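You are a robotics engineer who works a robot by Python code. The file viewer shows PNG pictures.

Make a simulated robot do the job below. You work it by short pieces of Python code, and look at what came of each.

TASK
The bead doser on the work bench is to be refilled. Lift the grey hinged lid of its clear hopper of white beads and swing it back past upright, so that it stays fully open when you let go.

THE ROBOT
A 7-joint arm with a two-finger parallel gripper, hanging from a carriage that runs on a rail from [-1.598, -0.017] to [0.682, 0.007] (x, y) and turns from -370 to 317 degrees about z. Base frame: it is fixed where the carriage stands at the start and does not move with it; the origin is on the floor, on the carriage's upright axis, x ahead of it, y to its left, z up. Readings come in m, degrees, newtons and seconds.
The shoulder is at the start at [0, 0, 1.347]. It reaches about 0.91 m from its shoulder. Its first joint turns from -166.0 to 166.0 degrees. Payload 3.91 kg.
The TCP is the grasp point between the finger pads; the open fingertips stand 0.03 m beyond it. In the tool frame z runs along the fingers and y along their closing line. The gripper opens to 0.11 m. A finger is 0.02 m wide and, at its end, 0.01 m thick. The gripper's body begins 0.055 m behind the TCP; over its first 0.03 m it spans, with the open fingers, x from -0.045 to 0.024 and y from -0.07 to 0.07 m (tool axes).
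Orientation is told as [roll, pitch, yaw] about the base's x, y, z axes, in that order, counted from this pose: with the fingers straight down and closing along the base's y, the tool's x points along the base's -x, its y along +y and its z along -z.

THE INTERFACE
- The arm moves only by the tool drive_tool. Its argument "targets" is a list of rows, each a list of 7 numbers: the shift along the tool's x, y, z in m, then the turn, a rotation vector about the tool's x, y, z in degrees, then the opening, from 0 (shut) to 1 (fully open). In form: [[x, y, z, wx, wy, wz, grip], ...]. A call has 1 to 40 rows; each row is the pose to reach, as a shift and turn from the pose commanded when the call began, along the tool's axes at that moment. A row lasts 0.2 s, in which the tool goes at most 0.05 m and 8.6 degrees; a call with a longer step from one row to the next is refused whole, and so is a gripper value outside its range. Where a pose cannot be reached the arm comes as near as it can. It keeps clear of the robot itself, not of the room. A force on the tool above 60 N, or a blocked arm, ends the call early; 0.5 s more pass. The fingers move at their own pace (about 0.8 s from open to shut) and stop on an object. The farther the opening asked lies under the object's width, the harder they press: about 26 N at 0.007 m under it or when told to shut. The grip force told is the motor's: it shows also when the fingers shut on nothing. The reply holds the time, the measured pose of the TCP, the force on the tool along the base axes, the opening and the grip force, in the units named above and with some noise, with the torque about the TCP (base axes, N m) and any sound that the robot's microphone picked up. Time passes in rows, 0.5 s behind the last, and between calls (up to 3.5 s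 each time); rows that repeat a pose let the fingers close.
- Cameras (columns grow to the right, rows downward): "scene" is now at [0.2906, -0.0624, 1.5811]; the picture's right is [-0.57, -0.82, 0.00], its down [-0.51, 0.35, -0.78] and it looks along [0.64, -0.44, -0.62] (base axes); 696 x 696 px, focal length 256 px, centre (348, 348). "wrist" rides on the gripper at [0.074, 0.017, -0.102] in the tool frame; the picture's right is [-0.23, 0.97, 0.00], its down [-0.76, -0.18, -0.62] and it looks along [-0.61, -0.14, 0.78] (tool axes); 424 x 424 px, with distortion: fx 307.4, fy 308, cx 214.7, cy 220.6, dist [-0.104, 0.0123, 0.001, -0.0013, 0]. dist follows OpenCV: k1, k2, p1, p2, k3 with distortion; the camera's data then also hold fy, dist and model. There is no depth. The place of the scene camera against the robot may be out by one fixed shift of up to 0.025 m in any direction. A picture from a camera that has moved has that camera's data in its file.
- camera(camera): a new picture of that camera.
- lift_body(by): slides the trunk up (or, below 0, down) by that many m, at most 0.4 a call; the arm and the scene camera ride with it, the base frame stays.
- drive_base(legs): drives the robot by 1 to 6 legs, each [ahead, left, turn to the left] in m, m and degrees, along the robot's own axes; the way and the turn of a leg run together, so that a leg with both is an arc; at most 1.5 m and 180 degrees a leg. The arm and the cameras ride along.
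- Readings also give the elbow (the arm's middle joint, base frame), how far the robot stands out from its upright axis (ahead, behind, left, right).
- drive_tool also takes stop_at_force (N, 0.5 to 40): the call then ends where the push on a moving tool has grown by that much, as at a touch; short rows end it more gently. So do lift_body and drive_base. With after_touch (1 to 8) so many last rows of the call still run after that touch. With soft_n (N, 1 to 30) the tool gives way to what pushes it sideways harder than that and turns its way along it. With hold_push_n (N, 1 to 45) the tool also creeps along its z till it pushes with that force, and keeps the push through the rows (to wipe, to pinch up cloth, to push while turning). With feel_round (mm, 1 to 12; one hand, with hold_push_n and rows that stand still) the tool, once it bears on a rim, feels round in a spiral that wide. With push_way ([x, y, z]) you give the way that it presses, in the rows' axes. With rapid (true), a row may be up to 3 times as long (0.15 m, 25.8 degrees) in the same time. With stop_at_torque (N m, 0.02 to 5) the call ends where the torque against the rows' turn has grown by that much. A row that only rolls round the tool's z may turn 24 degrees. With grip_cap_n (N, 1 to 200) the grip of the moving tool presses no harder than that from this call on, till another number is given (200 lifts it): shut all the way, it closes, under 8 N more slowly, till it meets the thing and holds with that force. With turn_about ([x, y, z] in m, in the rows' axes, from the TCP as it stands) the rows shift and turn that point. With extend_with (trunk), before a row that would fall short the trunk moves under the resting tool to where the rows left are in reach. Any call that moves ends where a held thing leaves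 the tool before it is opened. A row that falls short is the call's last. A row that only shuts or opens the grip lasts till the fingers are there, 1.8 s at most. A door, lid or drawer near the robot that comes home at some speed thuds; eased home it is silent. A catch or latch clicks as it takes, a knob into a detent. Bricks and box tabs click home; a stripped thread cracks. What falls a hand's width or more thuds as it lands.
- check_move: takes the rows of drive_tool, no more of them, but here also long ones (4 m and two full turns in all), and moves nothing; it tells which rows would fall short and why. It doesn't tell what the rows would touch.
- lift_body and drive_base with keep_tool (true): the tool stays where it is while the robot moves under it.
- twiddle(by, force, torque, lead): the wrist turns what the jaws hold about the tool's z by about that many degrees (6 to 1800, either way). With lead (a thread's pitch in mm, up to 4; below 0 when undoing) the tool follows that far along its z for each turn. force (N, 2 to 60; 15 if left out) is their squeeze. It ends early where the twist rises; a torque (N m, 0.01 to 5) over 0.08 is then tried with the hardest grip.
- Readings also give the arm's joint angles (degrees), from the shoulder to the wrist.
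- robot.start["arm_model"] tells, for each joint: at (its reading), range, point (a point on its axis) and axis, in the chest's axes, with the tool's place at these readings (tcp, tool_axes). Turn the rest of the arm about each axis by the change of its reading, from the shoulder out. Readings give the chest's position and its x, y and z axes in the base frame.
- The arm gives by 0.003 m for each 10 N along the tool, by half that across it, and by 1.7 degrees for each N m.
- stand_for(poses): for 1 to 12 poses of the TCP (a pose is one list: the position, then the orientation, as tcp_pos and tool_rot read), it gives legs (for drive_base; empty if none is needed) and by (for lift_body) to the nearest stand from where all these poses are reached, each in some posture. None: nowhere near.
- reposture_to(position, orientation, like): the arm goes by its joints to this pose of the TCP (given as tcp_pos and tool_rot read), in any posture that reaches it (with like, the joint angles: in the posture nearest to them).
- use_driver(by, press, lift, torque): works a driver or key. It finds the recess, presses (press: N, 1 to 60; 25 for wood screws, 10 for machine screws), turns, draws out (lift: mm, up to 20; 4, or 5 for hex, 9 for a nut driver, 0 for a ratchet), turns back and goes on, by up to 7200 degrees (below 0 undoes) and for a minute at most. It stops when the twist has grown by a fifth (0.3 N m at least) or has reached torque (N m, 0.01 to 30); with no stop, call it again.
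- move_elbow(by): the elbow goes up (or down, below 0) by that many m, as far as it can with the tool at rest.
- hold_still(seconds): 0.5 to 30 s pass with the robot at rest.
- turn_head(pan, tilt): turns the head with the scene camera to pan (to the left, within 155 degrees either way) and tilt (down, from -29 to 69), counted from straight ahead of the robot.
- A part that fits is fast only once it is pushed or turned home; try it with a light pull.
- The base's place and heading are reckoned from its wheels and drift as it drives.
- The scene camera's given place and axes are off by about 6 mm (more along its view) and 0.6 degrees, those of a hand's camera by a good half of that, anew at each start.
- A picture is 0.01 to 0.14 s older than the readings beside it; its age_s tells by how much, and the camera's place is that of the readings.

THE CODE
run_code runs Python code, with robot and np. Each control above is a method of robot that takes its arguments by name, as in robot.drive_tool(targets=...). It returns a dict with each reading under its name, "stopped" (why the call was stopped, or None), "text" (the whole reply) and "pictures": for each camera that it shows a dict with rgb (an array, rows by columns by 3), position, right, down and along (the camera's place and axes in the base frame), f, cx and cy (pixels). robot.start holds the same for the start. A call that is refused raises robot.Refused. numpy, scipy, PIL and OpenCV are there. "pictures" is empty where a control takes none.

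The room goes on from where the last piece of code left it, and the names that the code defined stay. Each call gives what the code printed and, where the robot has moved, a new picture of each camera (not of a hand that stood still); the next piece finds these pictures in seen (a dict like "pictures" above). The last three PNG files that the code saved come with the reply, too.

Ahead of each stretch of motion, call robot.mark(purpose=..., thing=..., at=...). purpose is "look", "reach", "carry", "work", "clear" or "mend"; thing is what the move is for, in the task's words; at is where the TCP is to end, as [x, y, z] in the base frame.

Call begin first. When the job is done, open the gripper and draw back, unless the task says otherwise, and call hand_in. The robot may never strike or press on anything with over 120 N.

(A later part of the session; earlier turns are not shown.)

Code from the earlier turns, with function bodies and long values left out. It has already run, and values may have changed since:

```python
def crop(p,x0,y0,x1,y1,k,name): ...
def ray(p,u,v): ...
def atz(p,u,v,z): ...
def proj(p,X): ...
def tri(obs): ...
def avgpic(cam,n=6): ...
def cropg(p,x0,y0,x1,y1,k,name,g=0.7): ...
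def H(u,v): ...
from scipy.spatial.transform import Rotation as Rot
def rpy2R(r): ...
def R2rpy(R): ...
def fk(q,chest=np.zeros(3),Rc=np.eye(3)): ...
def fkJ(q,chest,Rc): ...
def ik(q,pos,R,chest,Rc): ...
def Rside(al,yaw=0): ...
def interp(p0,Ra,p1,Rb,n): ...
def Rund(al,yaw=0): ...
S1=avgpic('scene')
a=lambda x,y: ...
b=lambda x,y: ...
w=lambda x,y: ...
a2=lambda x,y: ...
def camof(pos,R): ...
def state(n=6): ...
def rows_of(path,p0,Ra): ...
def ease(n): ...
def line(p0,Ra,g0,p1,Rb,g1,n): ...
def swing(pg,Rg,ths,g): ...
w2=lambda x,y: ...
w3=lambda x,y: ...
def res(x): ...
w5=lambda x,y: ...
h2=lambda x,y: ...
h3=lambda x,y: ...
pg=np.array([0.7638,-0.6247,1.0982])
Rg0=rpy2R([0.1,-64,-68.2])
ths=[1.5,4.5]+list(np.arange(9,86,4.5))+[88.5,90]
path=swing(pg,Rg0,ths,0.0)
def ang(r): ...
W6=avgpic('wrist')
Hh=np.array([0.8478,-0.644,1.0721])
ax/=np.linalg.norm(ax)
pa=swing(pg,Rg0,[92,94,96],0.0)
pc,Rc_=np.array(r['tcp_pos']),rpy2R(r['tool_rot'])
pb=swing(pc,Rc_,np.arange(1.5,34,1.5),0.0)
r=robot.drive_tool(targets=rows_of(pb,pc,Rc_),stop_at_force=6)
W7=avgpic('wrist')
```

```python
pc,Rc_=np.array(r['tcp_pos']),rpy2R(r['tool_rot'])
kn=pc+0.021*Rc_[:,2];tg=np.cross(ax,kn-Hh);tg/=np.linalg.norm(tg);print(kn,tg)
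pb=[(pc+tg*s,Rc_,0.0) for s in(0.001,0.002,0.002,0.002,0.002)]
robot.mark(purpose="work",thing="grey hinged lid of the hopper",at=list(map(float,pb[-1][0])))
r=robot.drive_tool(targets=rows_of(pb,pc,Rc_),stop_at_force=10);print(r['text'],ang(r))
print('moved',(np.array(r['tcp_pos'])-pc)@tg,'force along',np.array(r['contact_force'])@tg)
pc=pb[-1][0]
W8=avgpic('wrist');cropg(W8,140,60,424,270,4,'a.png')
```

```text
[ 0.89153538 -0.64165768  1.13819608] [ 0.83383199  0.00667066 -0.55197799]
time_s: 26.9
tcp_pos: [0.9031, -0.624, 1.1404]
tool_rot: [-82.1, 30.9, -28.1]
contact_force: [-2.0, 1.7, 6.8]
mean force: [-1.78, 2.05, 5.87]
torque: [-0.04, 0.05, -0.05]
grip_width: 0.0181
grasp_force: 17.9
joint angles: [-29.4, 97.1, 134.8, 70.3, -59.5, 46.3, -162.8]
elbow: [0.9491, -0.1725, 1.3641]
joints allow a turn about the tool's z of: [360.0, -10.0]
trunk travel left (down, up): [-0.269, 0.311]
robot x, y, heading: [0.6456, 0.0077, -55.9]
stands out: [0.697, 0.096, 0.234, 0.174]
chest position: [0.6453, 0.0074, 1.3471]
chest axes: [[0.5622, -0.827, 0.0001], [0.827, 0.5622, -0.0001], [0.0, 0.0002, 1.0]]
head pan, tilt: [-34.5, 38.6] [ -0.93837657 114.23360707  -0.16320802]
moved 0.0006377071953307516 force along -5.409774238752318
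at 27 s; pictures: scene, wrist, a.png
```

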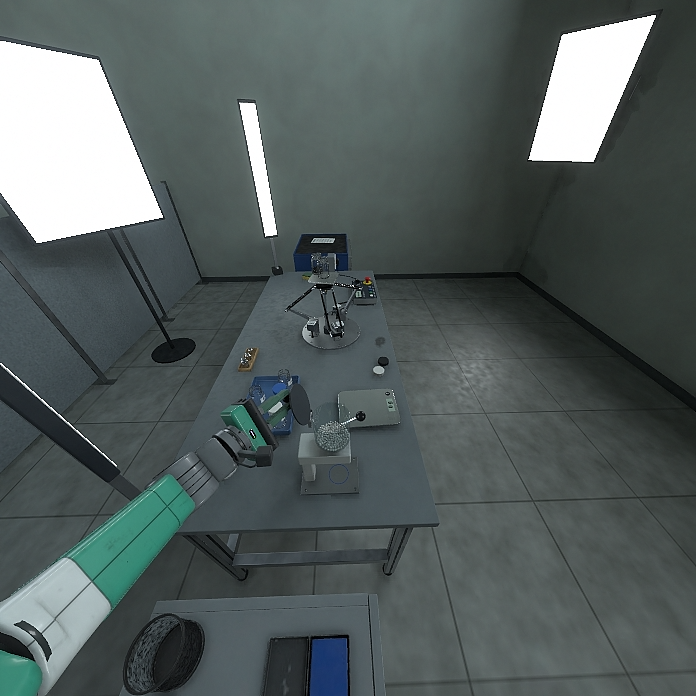

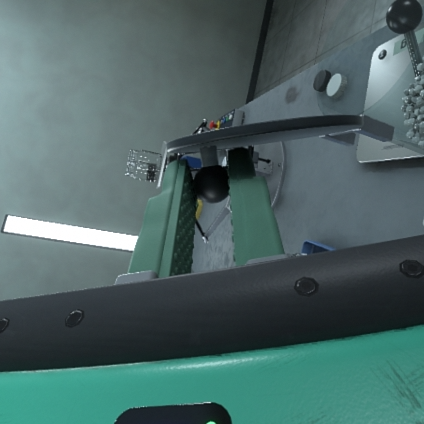

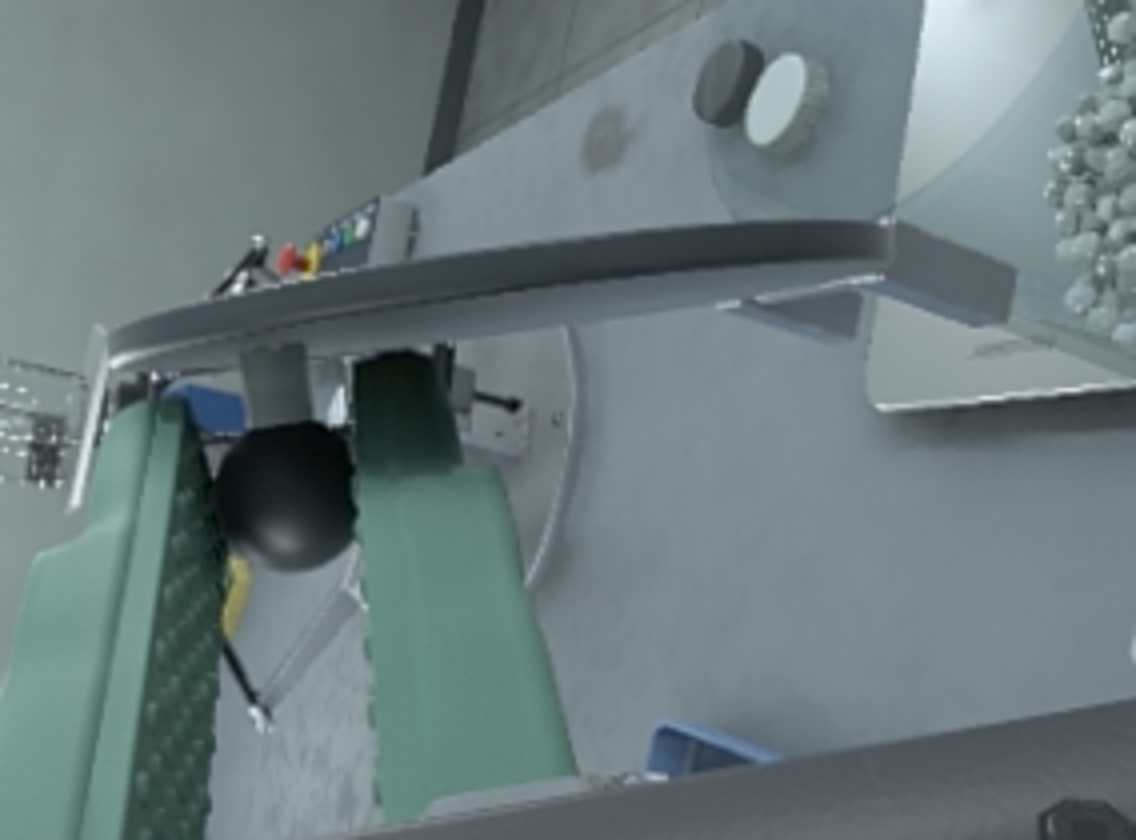

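```python
rows=[[0,0,0,0,0,0,0.42]]+[[0,0,float(-0.13*t),0,0,0,float(0.42+0.58*t)] for t in ease(8)]
c=robot.check_move(targets=rows);print(c['text'])
if 'every row is in reach' in c['text']:
    robot.mark(purpose="clear",thing="grey hinged lid of the hopper",at=list(map(float,pc-0.13*Rc_[:,2])))
    r=robot.drive_tool(targets=rows);print(r['text'])
    W9=avgpic('wrist');cropg(W9,140,10,400,190,4,'a.png')
    S9=avgpic('scene');cropg(S9,230,360,410,510,5,'b.png');cropg(S1,230,360,410,510,5,'c.png')
    print(proj(W9,[kn]))
```

```text
every row is in reach
time_s: 29.8
tcp_pos: [0.9711, -0.5155, 1.156]
tool_rot: [-81.7, 31.1, -27.4]
contact_force: [0.6, -0.2, 0.4]
torque: [-0.02, 0.01, 0.02]
grip_width: 0.1103
grasp_force: 0.1
joint angles: [-44.9, 102.2, 135.5, 81.0, -53.1, 52.0, -163.4]
elbow: [0.989, -0.0851, 1.3957]
joints allow a turn about the tool's z of: [360.0, -10.0]
trunk travel left (down, up): [-0.269, 0.311]
robot x, y, heading: [0.6456, 0.0077, -55.9]
stands out: [0.668, 0.1, 0.311, 0.132]
chest position: [0.6453, 0.0075, 1.3462]
chest axes: [[0.5622, -0.827, 0.0], [0.827, 0.5622, 0.0], [0.0, 0.0, 1.0]]
head pan, tilt: [-34.5, 38.6]
[[213.92871653  96.9158491 ]]
at 30 s; pictures: scene, wrist, a.png, b.png, c.png
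```

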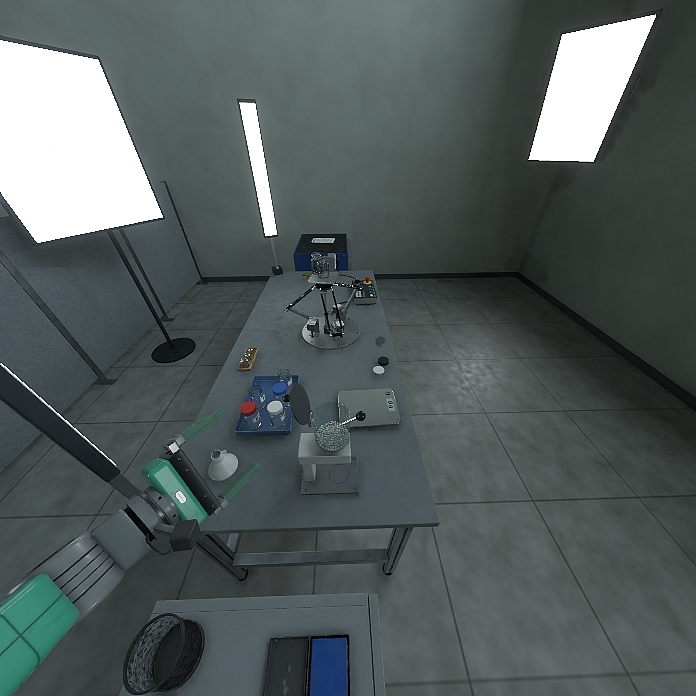

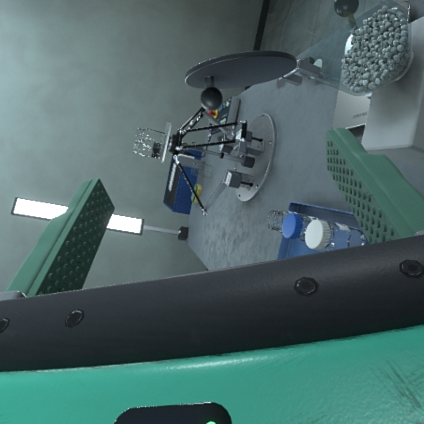

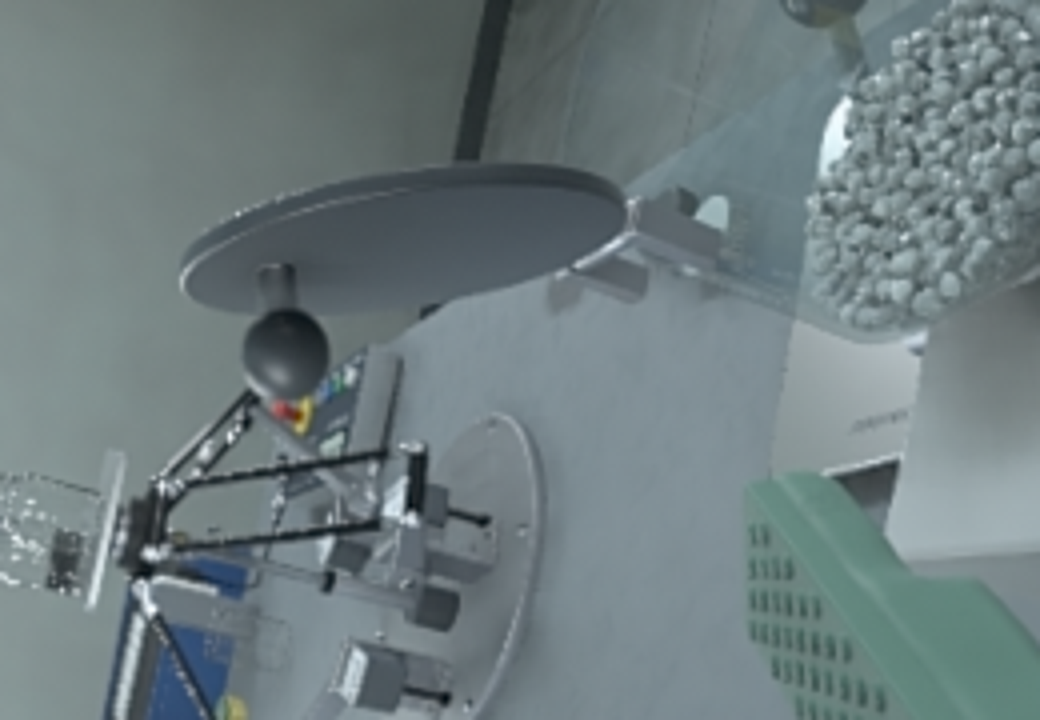

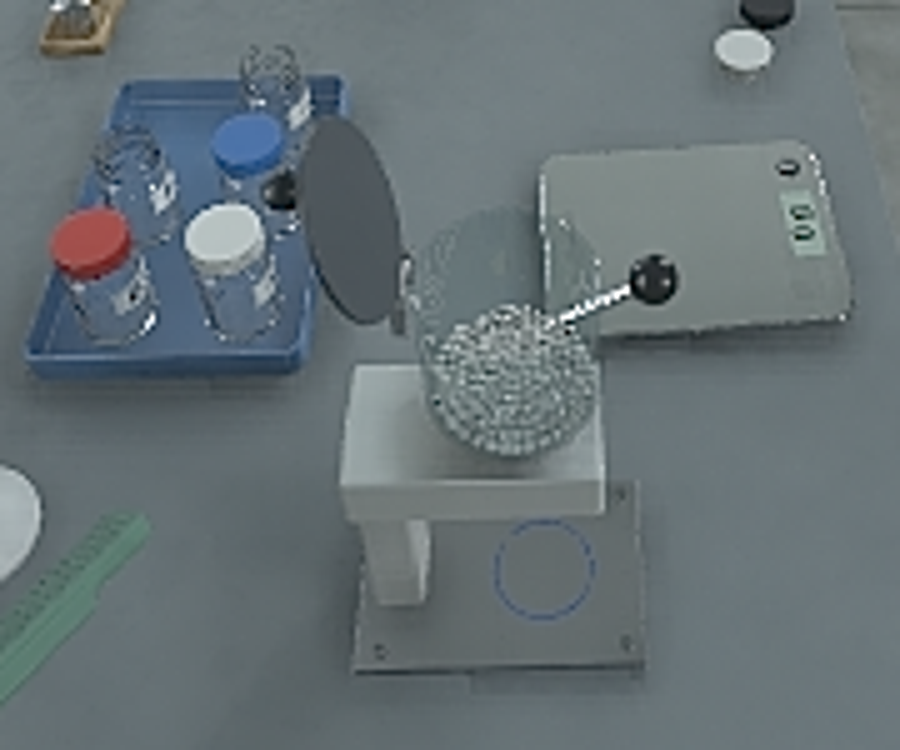

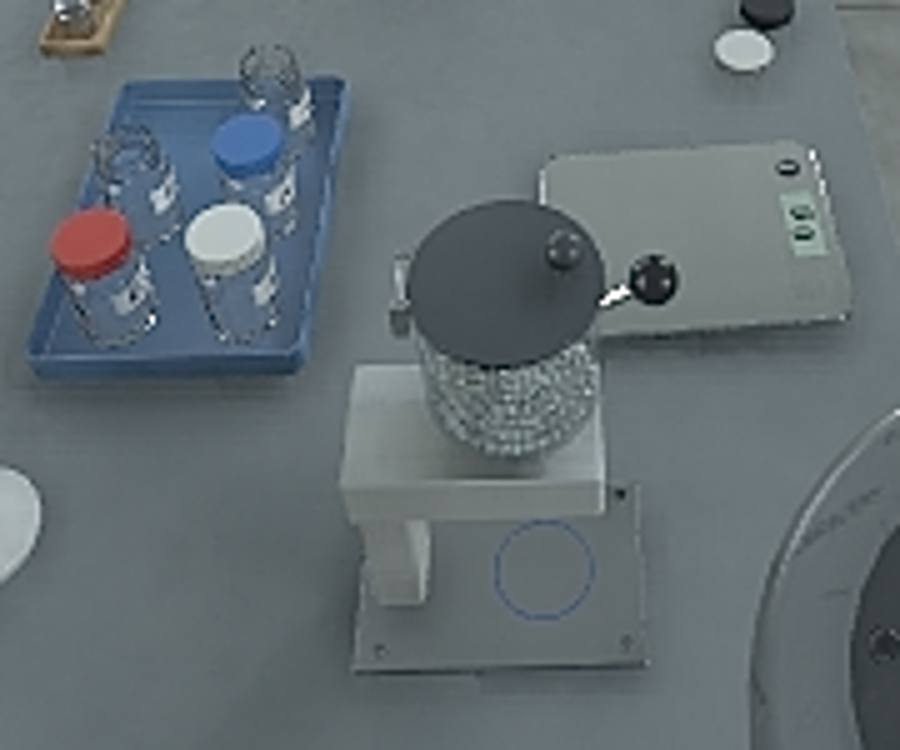

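Request:
hand_in()

```text
Handed in.
```

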